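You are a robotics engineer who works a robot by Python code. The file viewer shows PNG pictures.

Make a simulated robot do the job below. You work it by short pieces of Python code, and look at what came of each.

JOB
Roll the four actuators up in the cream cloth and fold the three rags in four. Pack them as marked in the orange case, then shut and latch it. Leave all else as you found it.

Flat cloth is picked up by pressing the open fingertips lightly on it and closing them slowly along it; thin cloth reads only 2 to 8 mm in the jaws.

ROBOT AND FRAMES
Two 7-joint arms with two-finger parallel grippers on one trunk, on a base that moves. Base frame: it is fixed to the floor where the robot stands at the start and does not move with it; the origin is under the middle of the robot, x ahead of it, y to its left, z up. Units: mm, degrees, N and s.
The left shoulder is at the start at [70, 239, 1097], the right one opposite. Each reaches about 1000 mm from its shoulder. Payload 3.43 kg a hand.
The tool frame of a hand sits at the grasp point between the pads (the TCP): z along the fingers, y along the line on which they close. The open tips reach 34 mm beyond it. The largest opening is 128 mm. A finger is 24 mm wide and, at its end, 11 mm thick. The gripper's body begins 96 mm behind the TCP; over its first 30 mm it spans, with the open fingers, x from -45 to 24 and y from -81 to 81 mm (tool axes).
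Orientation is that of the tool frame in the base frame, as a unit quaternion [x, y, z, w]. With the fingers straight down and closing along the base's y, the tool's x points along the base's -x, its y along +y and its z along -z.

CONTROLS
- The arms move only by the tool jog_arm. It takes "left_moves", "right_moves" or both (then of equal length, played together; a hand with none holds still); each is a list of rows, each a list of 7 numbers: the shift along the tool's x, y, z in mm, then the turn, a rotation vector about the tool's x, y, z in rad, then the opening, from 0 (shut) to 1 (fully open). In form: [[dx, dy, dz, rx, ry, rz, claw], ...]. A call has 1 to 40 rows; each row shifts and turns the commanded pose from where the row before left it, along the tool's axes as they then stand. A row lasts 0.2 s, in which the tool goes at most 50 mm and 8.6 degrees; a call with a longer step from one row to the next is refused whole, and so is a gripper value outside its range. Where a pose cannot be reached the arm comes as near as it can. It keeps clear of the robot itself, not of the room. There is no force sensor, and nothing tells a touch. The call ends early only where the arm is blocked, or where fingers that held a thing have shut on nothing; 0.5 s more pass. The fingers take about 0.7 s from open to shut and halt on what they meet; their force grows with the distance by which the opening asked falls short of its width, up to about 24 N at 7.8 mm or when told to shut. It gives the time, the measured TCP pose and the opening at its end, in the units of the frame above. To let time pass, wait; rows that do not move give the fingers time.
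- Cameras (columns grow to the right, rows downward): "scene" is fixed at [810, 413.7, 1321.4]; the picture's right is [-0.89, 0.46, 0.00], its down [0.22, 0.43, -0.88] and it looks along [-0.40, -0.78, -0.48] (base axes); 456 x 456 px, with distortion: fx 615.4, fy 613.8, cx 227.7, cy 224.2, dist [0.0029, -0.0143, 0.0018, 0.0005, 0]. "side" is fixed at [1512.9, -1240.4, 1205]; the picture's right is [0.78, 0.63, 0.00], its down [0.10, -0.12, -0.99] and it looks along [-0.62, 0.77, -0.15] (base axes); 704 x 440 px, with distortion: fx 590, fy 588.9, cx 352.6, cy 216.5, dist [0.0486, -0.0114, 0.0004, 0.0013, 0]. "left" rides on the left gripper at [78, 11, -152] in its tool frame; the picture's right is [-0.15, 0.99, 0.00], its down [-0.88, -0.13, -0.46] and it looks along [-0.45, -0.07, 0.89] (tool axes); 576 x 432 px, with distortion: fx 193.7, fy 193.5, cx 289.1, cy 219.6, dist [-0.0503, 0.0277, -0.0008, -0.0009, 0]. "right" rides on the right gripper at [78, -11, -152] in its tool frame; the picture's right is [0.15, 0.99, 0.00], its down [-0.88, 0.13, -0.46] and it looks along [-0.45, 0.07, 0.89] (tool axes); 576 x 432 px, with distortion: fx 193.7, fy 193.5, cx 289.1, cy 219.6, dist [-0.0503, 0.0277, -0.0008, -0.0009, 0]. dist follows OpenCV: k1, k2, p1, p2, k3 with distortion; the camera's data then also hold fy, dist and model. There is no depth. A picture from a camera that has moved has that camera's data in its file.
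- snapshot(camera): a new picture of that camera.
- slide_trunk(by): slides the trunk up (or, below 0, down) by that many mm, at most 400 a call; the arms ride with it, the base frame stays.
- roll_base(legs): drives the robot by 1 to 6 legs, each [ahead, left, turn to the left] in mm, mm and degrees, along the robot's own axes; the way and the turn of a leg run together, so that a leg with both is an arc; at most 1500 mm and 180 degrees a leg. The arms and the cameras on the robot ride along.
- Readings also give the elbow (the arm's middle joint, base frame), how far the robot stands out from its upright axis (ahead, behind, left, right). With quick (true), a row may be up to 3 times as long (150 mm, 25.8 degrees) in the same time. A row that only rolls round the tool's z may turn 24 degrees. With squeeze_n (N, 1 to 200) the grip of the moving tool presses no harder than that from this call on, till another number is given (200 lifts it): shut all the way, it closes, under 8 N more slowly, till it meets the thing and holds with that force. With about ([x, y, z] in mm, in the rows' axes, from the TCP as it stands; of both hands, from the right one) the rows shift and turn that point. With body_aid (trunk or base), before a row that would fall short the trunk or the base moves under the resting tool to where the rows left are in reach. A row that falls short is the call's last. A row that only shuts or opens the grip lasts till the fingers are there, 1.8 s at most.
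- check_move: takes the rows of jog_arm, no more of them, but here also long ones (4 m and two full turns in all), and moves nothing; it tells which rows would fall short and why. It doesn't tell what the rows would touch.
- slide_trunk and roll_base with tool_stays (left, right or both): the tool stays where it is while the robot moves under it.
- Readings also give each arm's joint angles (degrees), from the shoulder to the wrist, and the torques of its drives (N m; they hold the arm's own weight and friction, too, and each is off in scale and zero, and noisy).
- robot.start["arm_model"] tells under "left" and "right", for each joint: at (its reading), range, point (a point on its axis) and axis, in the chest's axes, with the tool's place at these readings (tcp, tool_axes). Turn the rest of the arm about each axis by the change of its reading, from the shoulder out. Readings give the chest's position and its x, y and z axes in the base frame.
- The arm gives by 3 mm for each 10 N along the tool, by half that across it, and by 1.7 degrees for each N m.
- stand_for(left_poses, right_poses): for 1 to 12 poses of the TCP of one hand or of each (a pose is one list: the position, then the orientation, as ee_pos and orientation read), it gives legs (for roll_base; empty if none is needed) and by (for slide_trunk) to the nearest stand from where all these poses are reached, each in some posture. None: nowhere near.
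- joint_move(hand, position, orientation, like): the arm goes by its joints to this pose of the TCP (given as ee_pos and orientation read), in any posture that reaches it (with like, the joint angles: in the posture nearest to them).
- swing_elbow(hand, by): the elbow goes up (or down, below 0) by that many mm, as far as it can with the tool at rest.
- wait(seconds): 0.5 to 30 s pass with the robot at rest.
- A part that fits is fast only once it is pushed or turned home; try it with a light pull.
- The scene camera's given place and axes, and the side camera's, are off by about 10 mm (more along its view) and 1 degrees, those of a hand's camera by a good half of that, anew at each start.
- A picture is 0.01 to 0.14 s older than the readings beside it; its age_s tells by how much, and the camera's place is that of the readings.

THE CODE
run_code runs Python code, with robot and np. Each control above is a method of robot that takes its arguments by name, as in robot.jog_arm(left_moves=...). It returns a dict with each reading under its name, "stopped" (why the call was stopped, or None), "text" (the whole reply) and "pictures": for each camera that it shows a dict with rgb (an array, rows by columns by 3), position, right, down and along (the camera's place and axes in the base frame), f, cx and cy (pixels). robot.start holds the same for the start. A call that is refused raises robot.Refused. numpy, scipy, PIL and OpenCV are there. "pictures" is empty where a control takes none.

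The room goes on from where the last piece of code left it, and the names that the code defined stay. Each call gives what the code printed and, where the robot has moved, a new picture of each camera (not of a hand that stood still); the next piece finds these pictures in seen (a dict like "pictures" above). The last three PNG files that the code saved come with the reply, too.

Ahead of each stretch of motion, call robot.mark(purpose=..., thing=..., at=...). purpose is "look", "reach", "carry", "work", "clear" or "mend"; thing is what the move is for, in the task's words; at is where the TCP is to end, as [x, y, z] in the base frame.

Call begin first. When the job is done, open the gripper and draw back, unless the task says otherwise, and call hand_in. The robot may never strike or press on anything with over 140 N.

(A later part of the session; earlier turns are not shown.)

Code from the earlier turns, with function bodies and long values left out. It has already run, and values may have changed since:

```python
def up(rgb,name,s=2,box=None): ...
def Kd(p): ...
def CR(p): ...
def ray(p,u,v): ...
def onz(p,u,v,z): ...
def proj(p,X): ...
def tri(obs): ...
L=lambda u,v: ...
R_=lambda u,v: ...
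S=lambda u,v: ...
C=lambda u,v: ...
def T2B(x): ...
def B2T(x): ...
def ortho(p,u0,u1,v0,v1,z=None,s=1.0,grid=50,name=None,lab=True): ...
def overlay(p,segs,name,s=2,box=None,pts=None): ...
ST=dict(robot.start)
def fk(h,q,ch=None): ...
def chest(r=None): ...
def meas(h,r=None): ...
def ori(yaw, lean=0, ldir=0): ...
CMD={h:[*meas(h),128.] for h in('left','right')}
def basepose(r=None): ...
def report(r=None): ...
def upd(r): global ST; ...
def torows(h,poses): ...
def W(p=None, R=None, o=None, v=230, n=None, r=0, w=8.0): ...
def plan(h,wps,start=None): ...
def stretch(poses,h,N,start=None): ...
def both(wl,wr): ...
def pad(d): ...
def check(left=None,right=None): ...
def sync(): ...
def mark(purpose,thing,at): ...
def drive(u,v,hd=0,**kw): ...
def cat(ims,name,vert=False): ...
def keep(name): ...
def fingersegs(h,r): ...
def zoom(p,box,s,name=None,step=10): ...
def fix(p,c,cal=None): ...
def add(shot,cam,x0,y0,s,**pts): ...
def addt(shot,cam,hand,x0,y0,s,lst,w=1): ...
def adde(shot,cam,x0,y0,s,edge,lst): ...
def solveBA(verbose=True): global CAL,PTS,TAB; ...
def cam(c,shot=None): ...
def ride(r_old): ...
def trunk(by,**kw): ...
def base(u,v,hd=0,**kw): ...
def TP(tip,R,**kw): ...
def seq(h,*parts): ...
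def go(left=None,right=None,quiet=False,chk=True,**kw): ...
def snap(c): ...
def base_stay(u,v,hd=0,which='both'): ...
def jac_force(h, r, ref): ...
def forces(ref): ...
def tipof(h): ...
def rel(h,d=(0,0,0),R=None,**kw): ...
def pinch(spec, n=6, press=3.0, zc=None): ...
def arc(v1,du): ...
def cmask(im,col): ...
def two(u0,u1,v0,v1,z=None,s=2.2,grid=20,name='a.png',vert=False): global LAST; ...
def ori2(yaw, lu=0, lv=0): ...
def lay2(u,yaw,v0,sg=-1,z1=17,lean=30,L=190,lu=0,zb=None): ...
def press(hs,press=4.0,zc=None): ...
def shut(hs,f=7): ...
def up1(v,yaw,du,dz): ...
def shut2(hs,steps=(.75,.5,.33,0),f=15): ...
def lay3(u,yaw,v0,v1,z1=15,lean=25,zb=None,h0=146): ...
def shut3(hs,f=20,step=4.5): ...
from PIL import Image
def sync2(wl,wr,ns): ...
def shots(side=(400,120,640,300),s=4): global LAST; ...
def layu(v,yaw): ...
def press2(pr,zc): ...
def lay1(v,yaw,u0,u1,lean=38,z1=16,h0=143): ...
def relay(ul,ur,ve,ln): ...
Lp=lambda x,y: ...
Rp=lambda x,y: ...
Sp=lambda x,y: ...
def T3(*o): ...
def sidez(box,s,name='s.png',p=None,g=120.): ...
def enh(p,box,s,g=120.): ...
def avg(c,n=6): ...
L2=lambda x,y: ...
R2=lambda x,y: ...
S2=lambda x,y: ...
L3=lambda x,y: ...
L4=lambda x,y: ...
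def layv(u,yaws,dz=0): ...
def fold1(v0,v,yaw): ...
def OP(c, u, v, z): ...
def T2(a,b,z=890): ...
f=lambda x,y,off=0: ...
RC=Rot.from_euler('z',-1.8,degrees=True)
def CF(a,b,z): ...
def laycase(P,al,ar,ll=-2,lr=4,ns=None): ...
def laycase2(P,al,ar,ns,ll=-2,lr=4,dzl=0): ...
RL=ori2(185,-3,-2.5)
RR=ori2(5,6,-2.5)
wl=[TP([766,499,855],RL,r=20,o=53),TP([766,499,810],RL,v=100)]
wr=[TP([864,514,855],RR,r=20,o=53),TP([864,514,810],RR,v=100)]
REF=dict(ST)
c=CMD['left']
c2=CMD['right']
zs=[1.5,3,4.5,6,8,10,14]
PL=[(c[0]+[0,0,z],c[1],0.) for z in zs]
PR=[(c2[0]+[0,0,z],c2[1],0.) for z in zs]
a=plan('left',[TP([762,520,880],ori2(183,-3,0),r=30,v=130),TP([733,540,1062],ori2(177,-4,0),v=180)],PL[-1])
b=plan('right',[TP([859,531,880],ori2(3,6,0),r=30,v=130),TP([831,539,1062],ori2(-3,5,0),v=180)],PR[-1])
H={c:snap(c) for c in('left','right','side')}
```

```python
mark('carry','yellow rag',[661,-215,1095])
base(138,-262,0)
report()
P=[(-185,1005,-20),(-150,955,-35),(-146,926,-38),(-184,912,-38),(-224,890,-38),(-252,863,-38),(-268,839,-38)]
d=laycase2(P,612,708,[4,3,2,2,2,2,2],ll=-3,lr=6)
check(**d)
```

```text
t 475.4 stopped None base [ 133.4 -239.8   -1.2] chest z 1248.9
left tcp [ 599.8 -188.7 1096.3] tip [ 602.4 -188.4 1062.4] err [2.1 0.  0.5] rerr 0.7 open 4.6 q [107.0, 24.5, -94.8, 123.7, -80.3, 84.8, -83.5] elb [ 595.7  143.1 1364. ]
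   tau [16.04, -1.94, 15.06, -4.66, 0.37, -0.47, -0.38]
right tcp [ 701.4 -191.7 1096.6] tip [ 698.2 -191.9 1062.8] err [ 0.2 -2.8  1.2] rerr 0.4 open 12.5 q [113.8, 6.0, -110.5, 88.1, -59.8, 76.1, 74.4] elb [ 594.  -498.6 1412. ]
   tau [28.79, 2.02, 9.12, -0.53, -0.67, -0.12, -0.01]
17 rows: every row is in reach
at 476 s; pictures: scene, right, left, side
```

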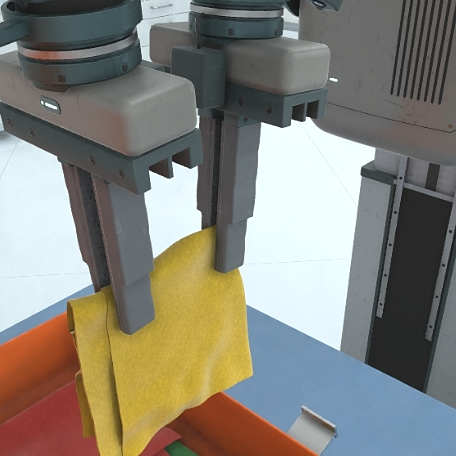

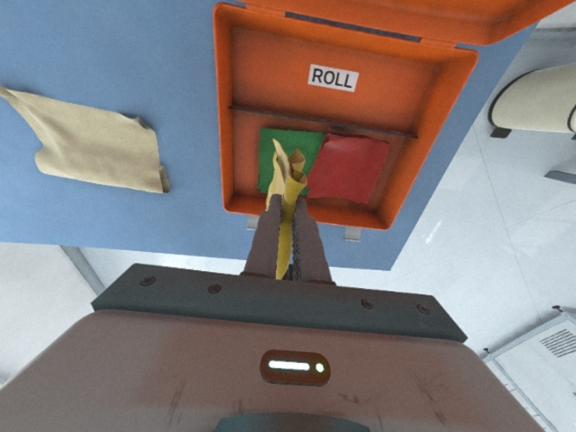

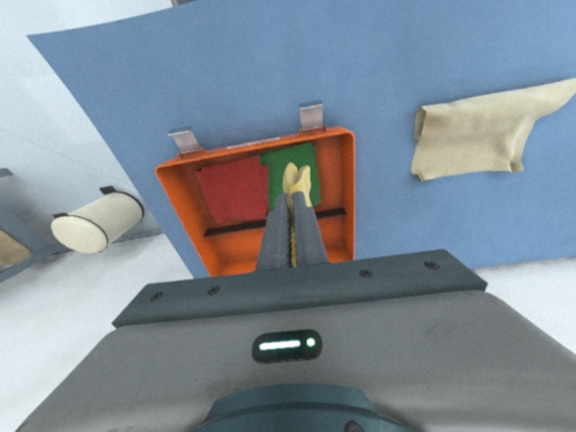

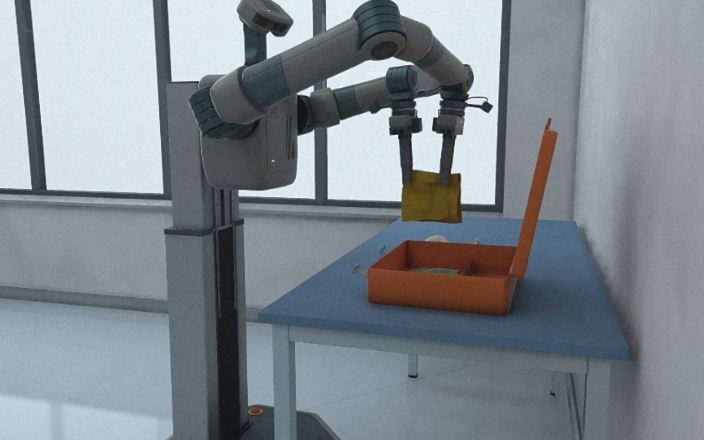

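```python
P=[(-186,1005,-20),(-172,958,-35),(-170,926,-38),(-200,910,-38),(-232,888,-38),(-256,863,-38),(-270,840,-38)]
d=laycase2(P,612,708,[4,3,2,2,2,2,2],ll=-3,lr=6)
mark('carry','yellow rag',[660,-291,867])
go(**d)
H={c:snap(c) for c in('left','right','scene')}
cat([enh(H['left'],(150,90,450,280),3,230),enh(H['right'],(130,90,430,280),3,230)],'b.png')
two(550,790,-350,-80,z=825,s=3.1)
```

```text
t 479.6 stopped None base [ 133.4 -239.9   -1.2] chest z 1249.2
left tcp [ 611.  -291.6  866.2] tip [ 613.6 -270.3  839.8] err [ 2.8  0.6 -0.6] rerr 0.9 open 4.2 q [88.9, -15.6, -121.4, 84.1, -85.7, 97.8, -82.9] elb [ 608.2 -147.  1225. ]
   tau [17.86, -1.21, 12.63, -4.03, 0.0, 0.19, -0.38]
right tcp [ 708.8 -295.5  868.9] tip [ 705.7 -274.6  842.3] err [-2.2 -5.2  1.3] rerr 0.3 open 12.5 q [80.5, 35.1, -106.1, 96.3, -68.3, 41.5, 43.6] elb [ 555.3 -703.4 1180. ]
   tau [27.18, -0.04, 10.47, 5.46, 0.08, -0.54, -0.03]
at 480 s; pictures: scene, right, left, side, b.png, a.png
```

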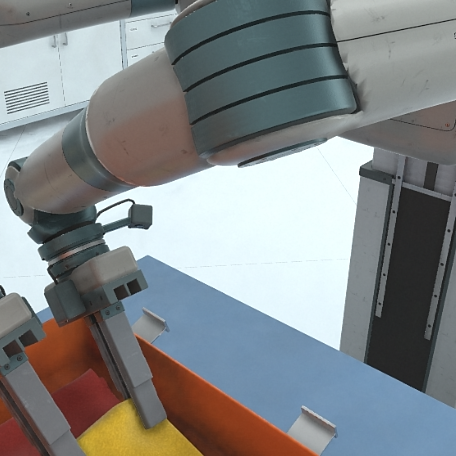

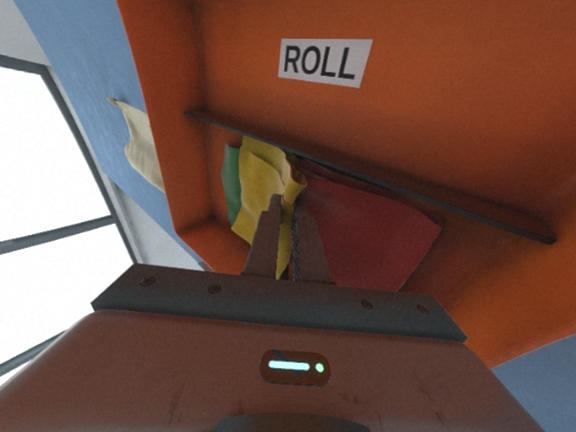

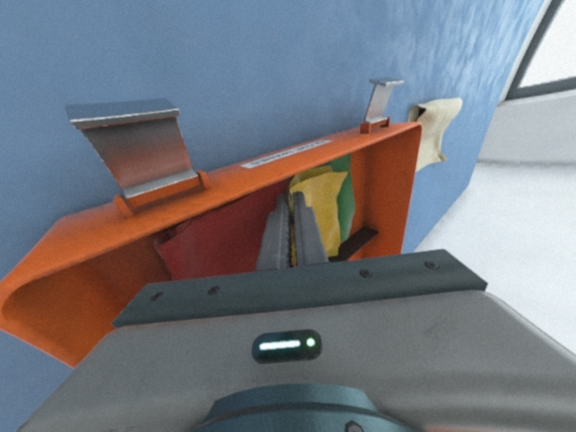

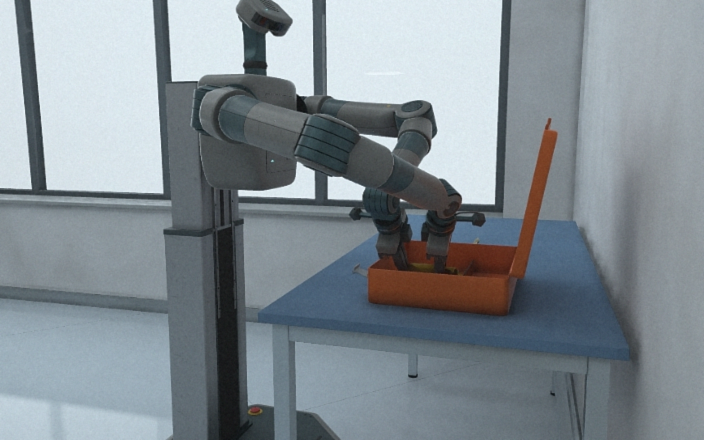

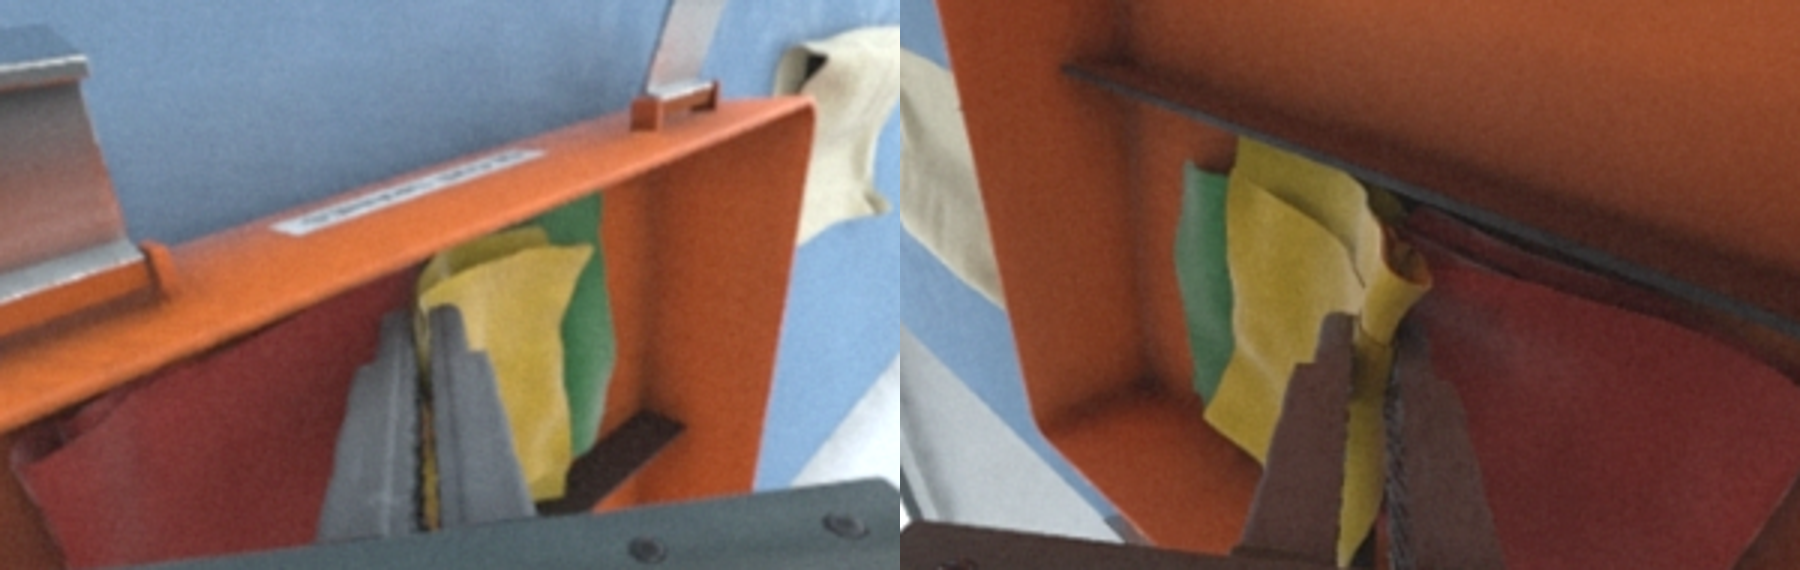

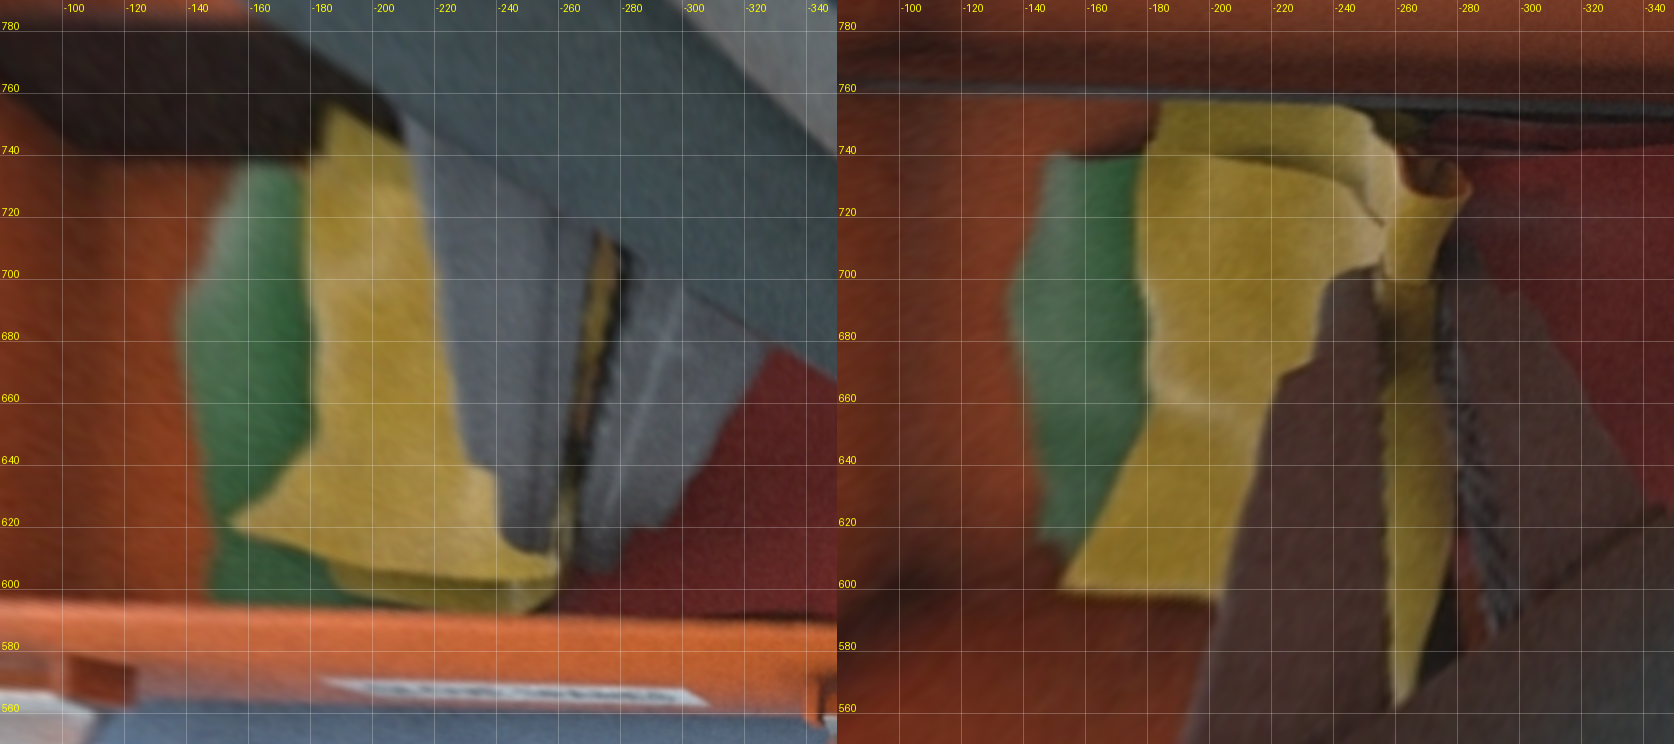

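```python
mark('clear','yellow rag',[660,-290,980])
go(left=[(CMD['left'][0],CMD['left'][1],22.)],right=[(CMD['right'][0],CMD['right'][1],26.)],squeeze_n=200,chk=False,quiet=True)
wl=[TP(CF(612,-290,880)-[1,3,0],RC*ori2(180,-3,-36),r=20,o=22),TP(CF(610,-280,950),RC*ori2(180,-3,-18),o=30)]
wr=[TP(CF(709,-287,881),RC*ori2(0,6,-36),r=20,o=26),TP(CF(712,-300,955),RC*ori2(0,6,-18),o=30)]
go(**sync2(wl,wr,[2,3]),quiet=True)
H={c:snap(c) for c in('left','right','scene')}
two(550,790,-450,-100,z=825,s=2.4,name='b.png')
mark('reach','cream roll',[612,195,985])
wl=[TP([600,-150,1000],ori2(-155,0,-5),r=60,o=50),TP([612,240,950],ori(-90),o=100)]
wr=[TP([700,-360,1010],ori2(0,3,-8),r=30,o=30),TP([640,-470,1040],ori(0),o=30)]
go(**both(wl,wr))
K1=avg('left',4)
ortho(K1,540,780,60,390,z=815,s=4,grid=20,name='a.png')
```

```text
t 486.5 stopped None base [ 133.4 -239.9   -1.2] chest z 1248.0
left tcp [616.8 238.9 990.1] tip [617.  239.2 956.1] err [ 4.8 -1.1  6.1] rerr 0.7 open 100.7 q [105.4, 78.7, -111.0, 115.9, -90.7, 83.3, -52.7] elb [ 326.3  414.4 1267. ]
   tau [10.22, -6.89, 15.15, -3.46, 0.09, -0.38, -0.49]
right tcp [ 638.8 -475.7 1074.6] tip [ 638.7 -475.6 1040.6] err [-1.2 -5.7  0.6] rerr 0.3 open 29.3 q [119.2, 45.5, -117.7, 120.7, -75.3, 74.8, 67.3] elb [ 479. -767. 1392.]
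   tau [22.11, -5.31, 9.77, 2.0, -0.07, 0.05, -0.05]
at 487 s; pictures: scene, right, left, side, b.png, a.png
```

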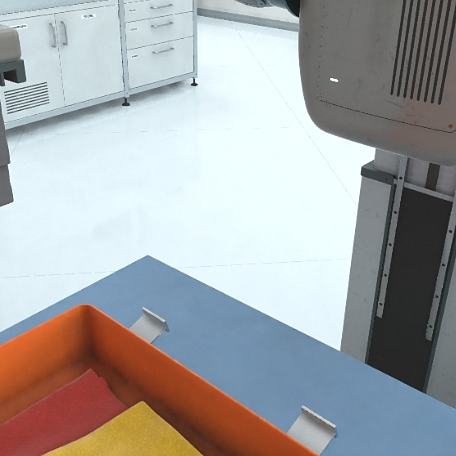

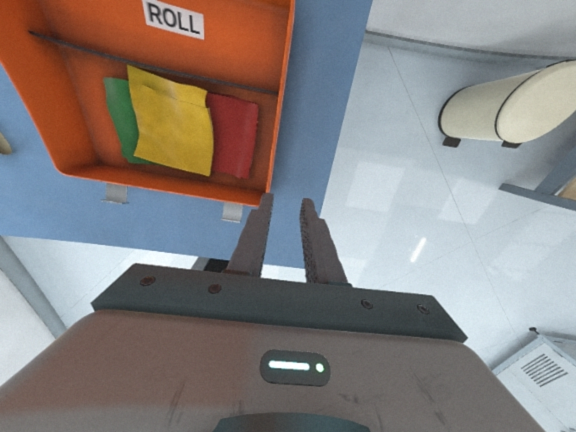

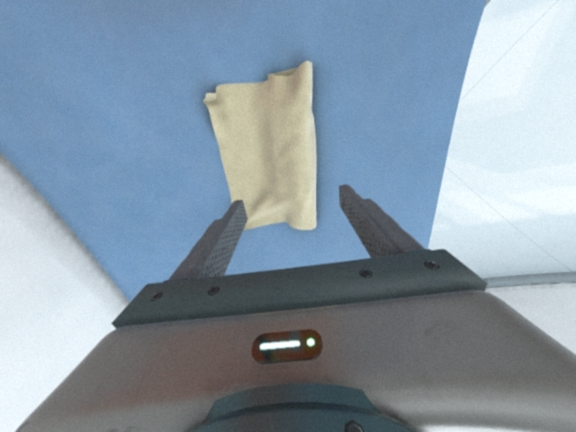

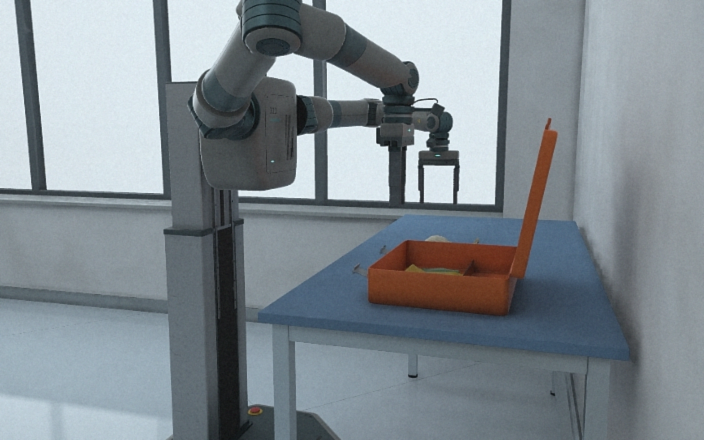

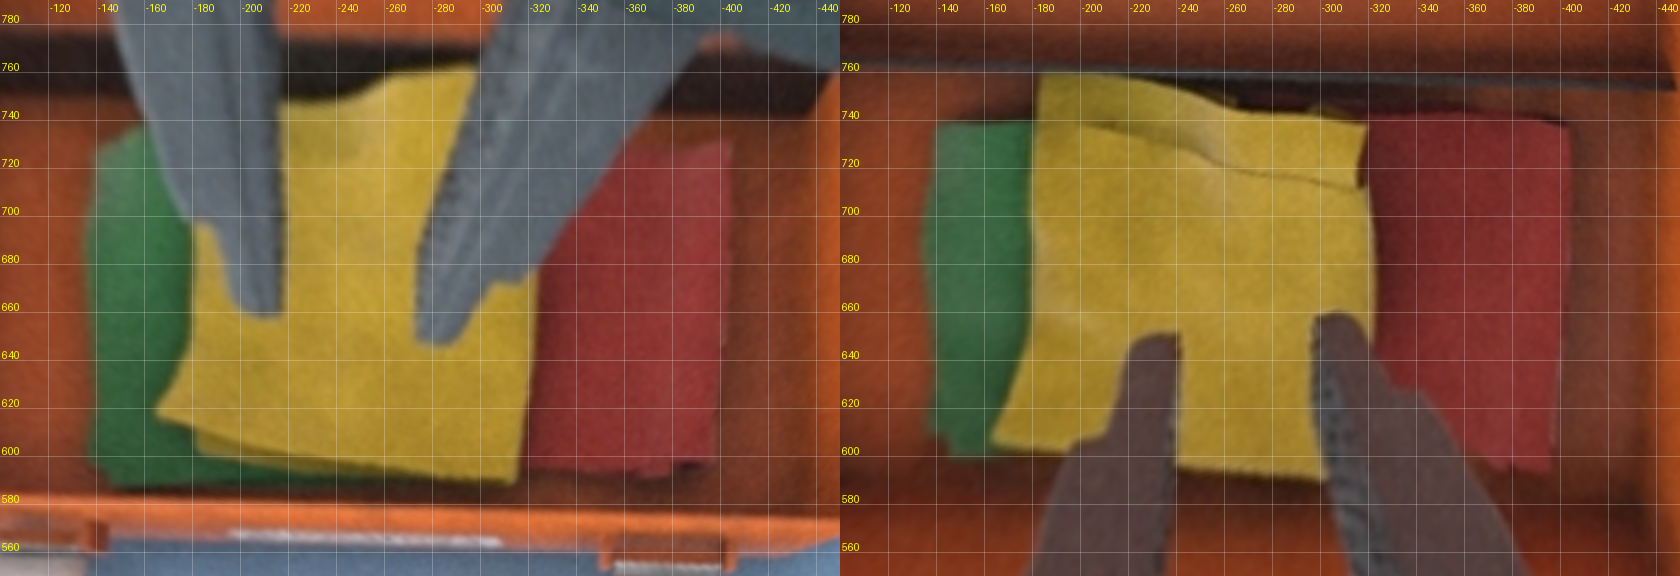

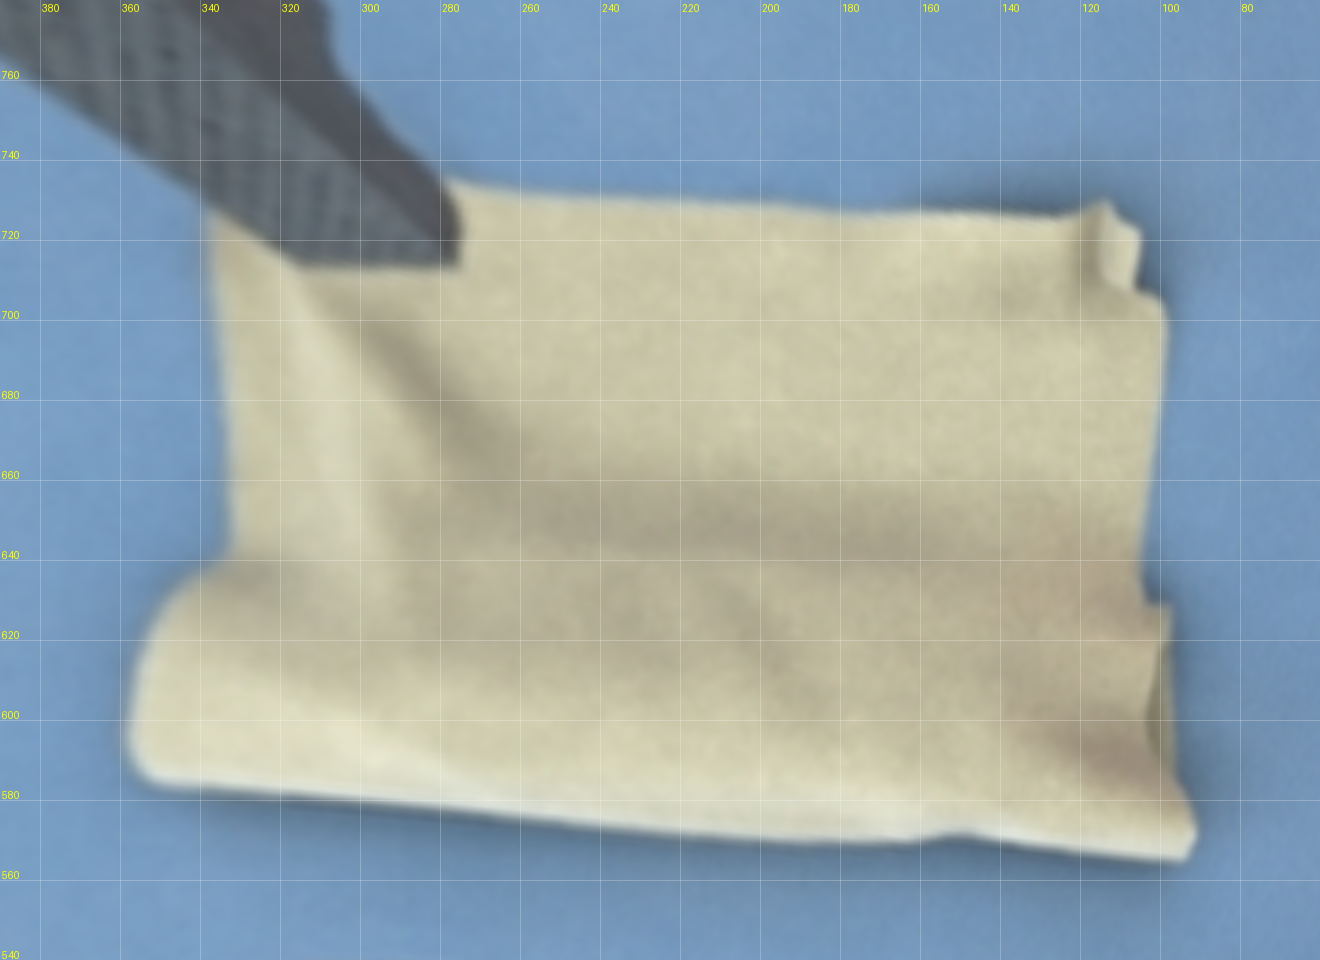

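```python
def resync(hs=('left','right')):
    for h in hs:
        p,Rm=meas(h); CMD[h]=[p-(np.array([1.0,1.2,-0.5]) if h=='left' else np.array([-.5,-1.,-.6])),Rm,CMD[h][2]]
resync()
mark('reach','cream roll',[611,209,838])
go(left=plan('left',[TP([610,209,870],ori(-94),r=25,o=102),TP([610,209,804.5],ori(-94),v=110)]))
REF=dict(ST)
p=avg('left',3)
enh(p,(150,40,430,290),4,230).save('a.png')
enh(avg('side',3),(405,205,485,255),12,150).save('s.png')
```

```text
t 488.2 stopped None base [ 133.4 -239.9   -1.2] chest z 1248.7
left tcp [610.9 210.7 837.8] tip [610.9 210.8 803.8] err [ 0.9  1.7 -0.7] rerr 0.2 open 100.7 q [89.1, 72.0, -117.9, 112.9, -102.8, 63.8, -48.8] elb [ 373.6  398.  1231. ]
   tau [10.34, -1.04, 13.29, -2.08, -0.05, -0.37, -0.39]
right tcp [ 638.6 -475.7 1075.1] tip [ 638.5 -475.7 1041.1] err [-0.7 -1.  -0.1] rerr 0.0 open 29.3 q [119.2, 45.5, -117.7, 120.8, -75.3, 74.8, 67.4] elb [ 479. -767. 1392.]
   tau [21.57, -5.58, 9.57, 1.95, -0.14, -0.03, -0.04]
at 488 s; pictures: scene, left, side, a.png, s.png
```

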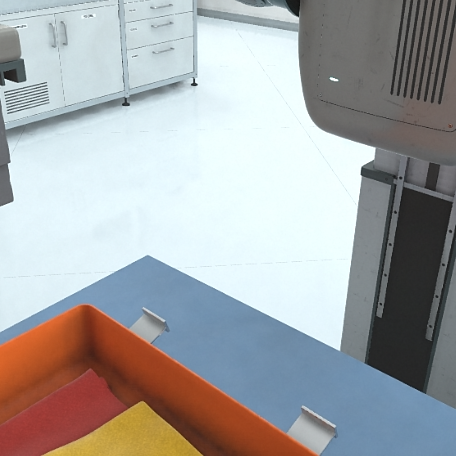

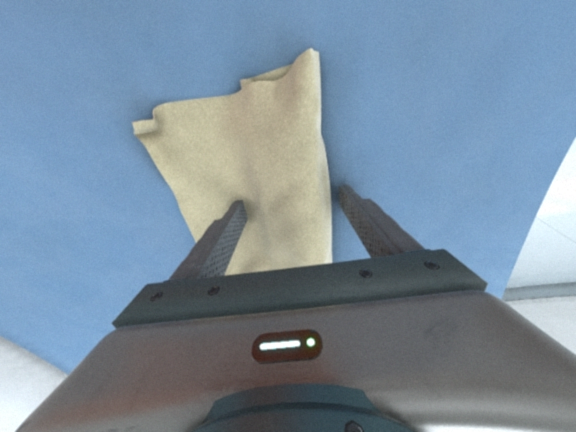

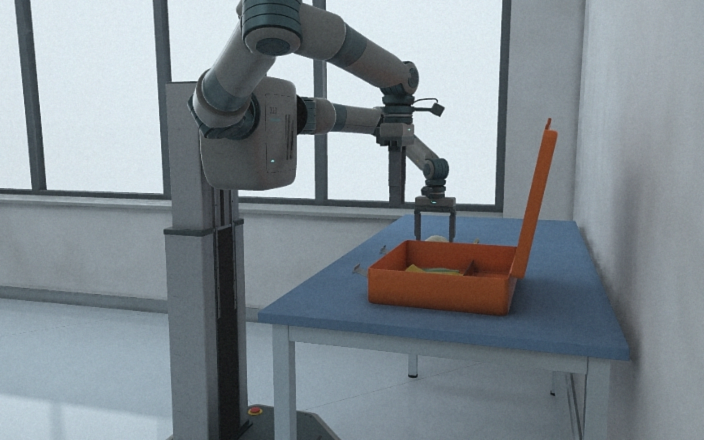

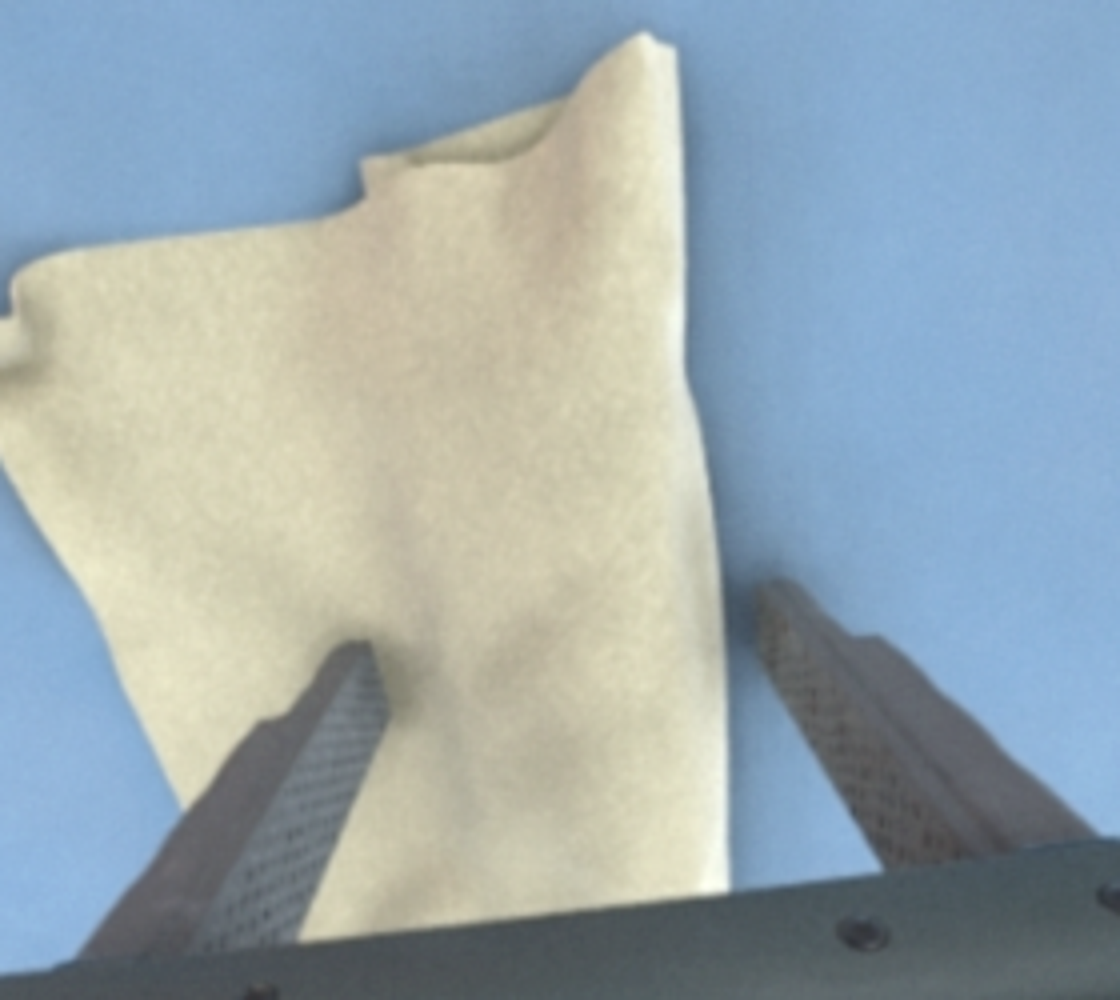

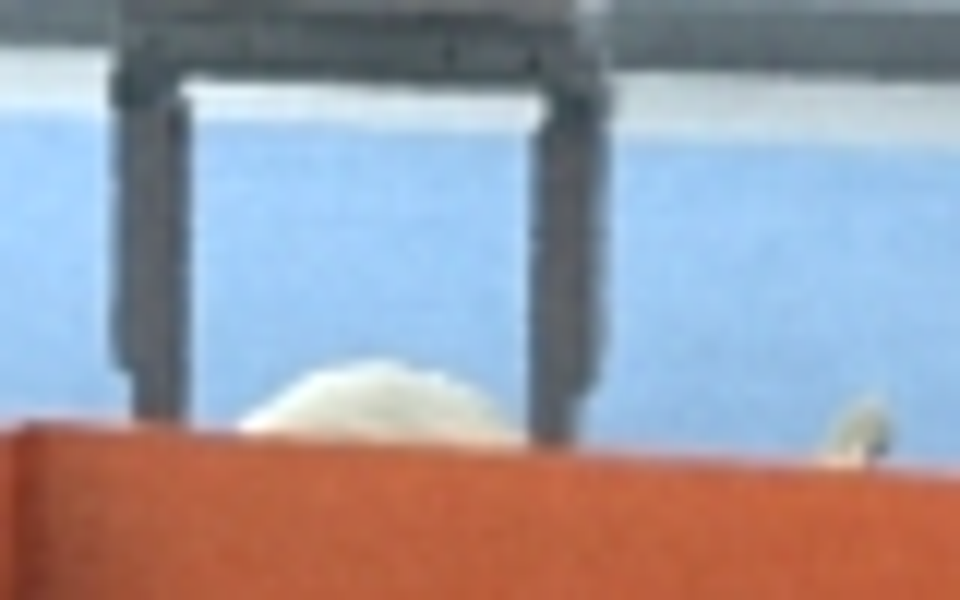

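```python
c=CMD['left']
go(left=[(c[0],c[1],o) for o in(92,84,77,70,64,58,52,46,40)],squeeze_n=200,chk=False); forces(REF)
p=avg('left',3)
enh(p,(150,40,430,290),4,230).save('a.png')
```

```text
t 491.8 stopped None base [ 133.4 -239.9   -1.2] chest z 1248.6
left tcp [610.6 211.1 837.2] tip [610.5 211.2 803.2] err [ 0.6  2.1 -1.3] rerr 0.3 open 57.0 q [89.0, 71.9, -117.9, 112.9, -102.8, 63.9, -48.9] elb [ 373.6  398.  1231. ]
   tau [11.67, -1.51, 14.84, -2.62, -0.04, -0.46, -0.47]
right tcp [ 638.6 -475.6 1075.1] tip [ 638.4 -475.5 1041.1] err [-0.8 -0.9 -0.1] rerr 0.0 open 29.3 q [119.2, 45.5, -117.7, 120.8, -75.3, 74.8, 67.4] elb [ 479. -767. 1392.]
   tau [21.83, -5.51, 9.59, 1.68, -0.15, -0.02, -0.05]
F {'left': [-0.6, -0.0, -3.2], 'right': [-0.1, 0.1, -0.5]}
at 492 s; pictures: scene, left, side, a.png
```

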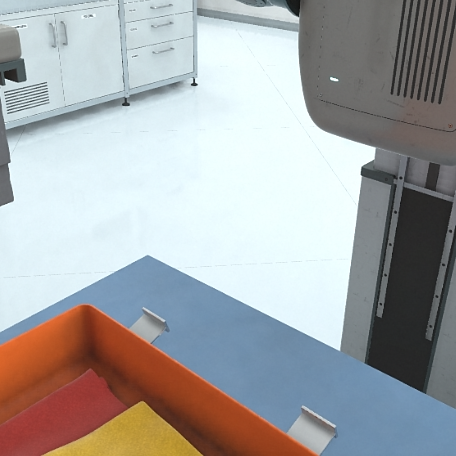

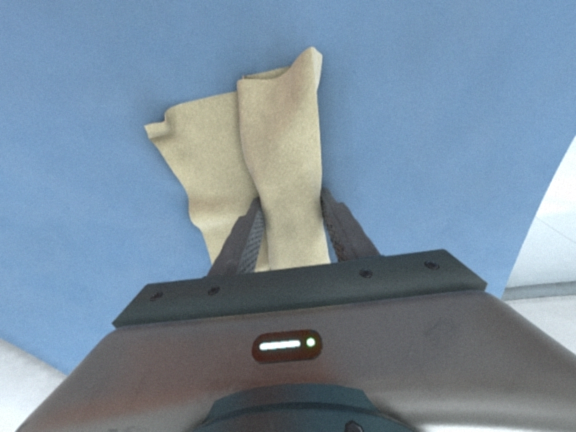

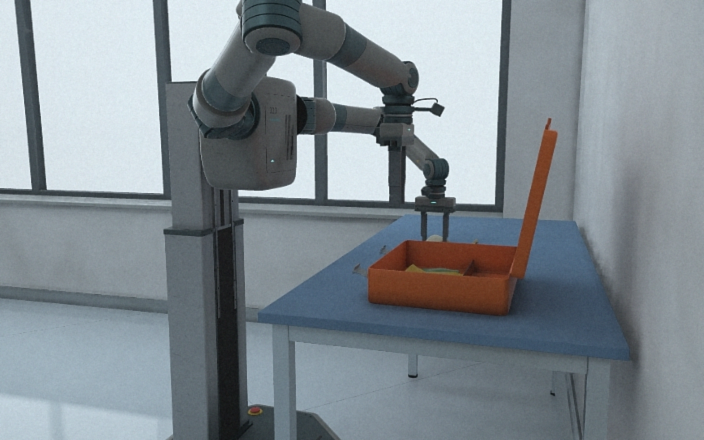

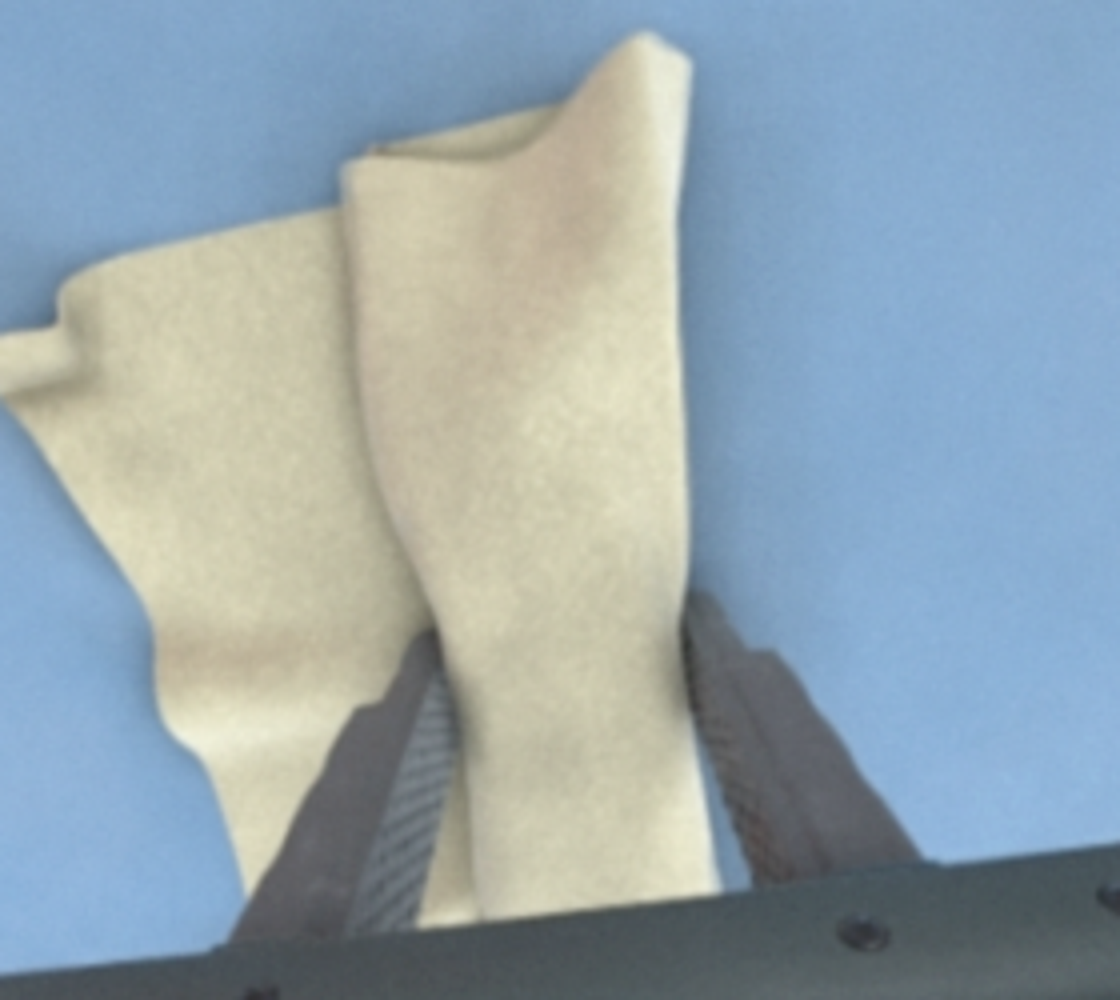

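```python
mark('carry','cream roll',[822,-258,842])
t=tipof('left')
go(left=plan('left',[TP(t+[0,0,6],ori(-94),n=2),TP(t+[0,0,45],ori(-94),n=4)])); forces(REF)
p=avg('left',2)
cat([enh(p,(150,40,430,290),3,230),enh(avg('side',3),(405,195,485,255),12,150)],'a.png')
```

```text
t 493.7 stopped None base [ 133.4 -239.9   -1.2] chest z 1249.3
left tcp [610.6 210.9 882.6] tip [610.5 211.1 848.6] err [ 0.6  1.9 -0.9] rerr 0.3 open 56.2 q [94.2, 74.0, -116.7, 115.6, -99.4, 69.3, -49.8] elb [ 360.7  403.4 1246. ]
   tau [11.69, -2.69, 16.02, -2.91, -0.02, -0.37, -0.44]
right tcp [ 638.6 -475.6 1075.1] tip [ 638.4 -475.5 1041.1] err [-0.8 -0.9 -0.1] rerr 0.0 open 29.3 q [119.1, 45.5, -117.7, 120.8, -75.4, 74.7, 67.4] elb [ 480.  -767.4 1392. ]
   tau [21.17, -5.93, 9.62, 1.58, -0.17, -0.05, -0.06]
F {'left': [-0.4, -0.1, -5.3], 'right': [-0.3, -0.0, 0.4]}
at 494 s; pictures: scene, left, side, a.png
```

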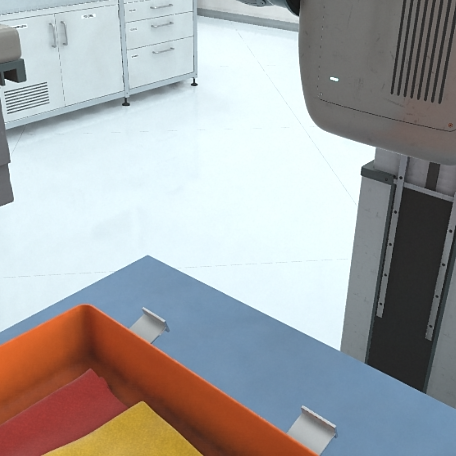

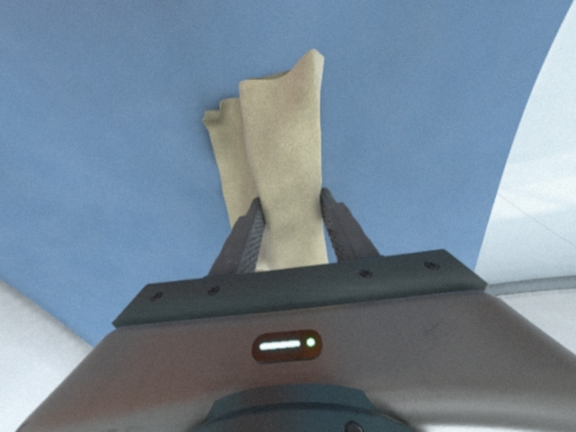

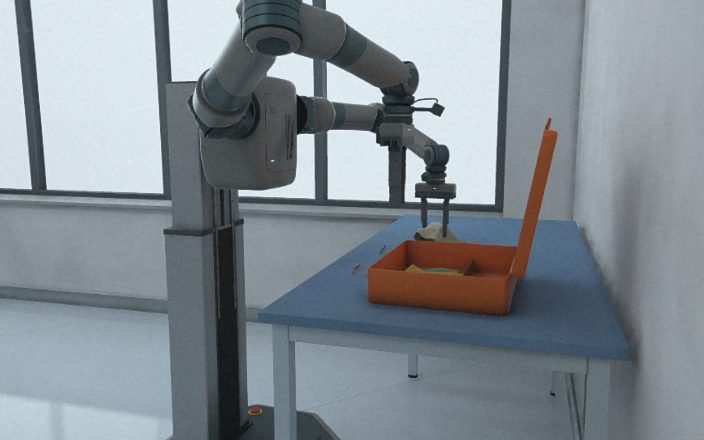

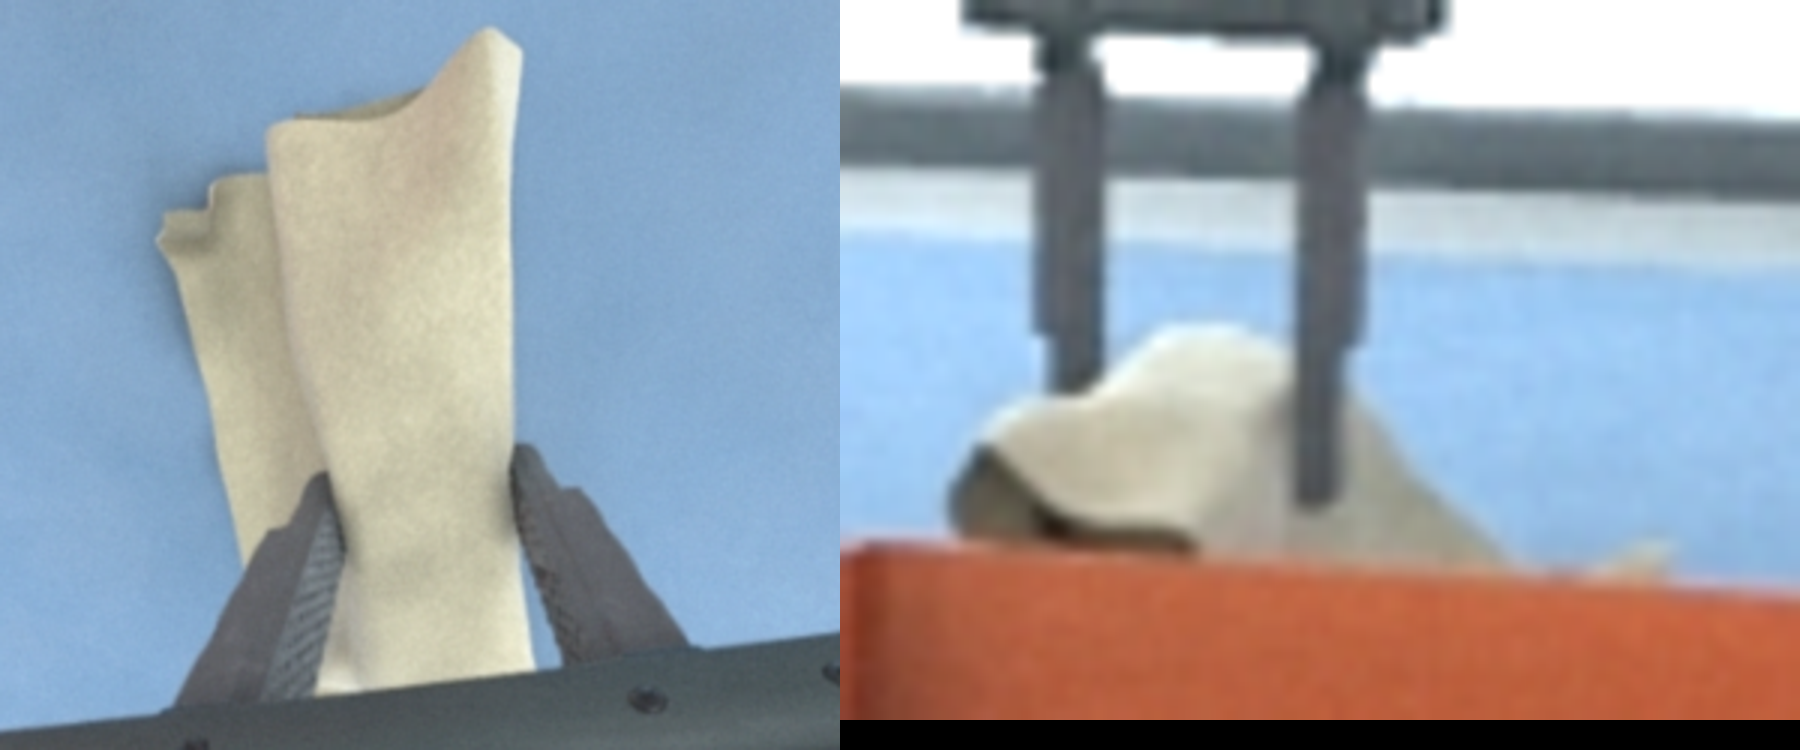

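```python
import inspect
report()
```

```text
t 493.7 stopped None base [ 133.4 -239.9   -1.2] chest z 1249.3
left tcp [610.6 210.9 882.6] tip [610.5 211.1 848.6] err [ 0.6  1.9 -0.9] rerr 0.3 open 56.2 q [94.2, 74.0, -116.7, 115.6, -99.4, 69.3, -49.8] elb [ 360.7  403.4 1246. ]
   tau [11.69, -2.69, 16.02, -2.91, -0.02, -0.37, -0.44]
right tcp [ 638.6 -475.6 1075.1] tip [ 638.4 -475.5 1041.1] err [-0.8 -0.9 -0.1] rerr 0.0 open 29.3 q [119.1, 45.5, -117.7, 120.8, -75.4, 74.7, 67.4] elb [ 480.  -767.4 1392. ]
   tau [21.17, -5.93, 9.62, 1.58, -0.17, -0.05, -0.06]
at 494 s; pictures: none, as the robot has not moved
```

```python
LAST={c:snap(c) for c in('left','right','side','scene')}
cat([Image.fromarray(LAST[c]['rgb']).resize((864,648),Image.BICUBIC) for c in('left','right')],'a.png')
zoom(LAST['side'],(300,80,704,340),3,'s.png')
Image.fromarray(LAST['scene']['rgb']).resize((912,912),Image.BICUBIC).save('c.png')
```

```text
at 497 s; pictures: a.png, s.png, c.png
```

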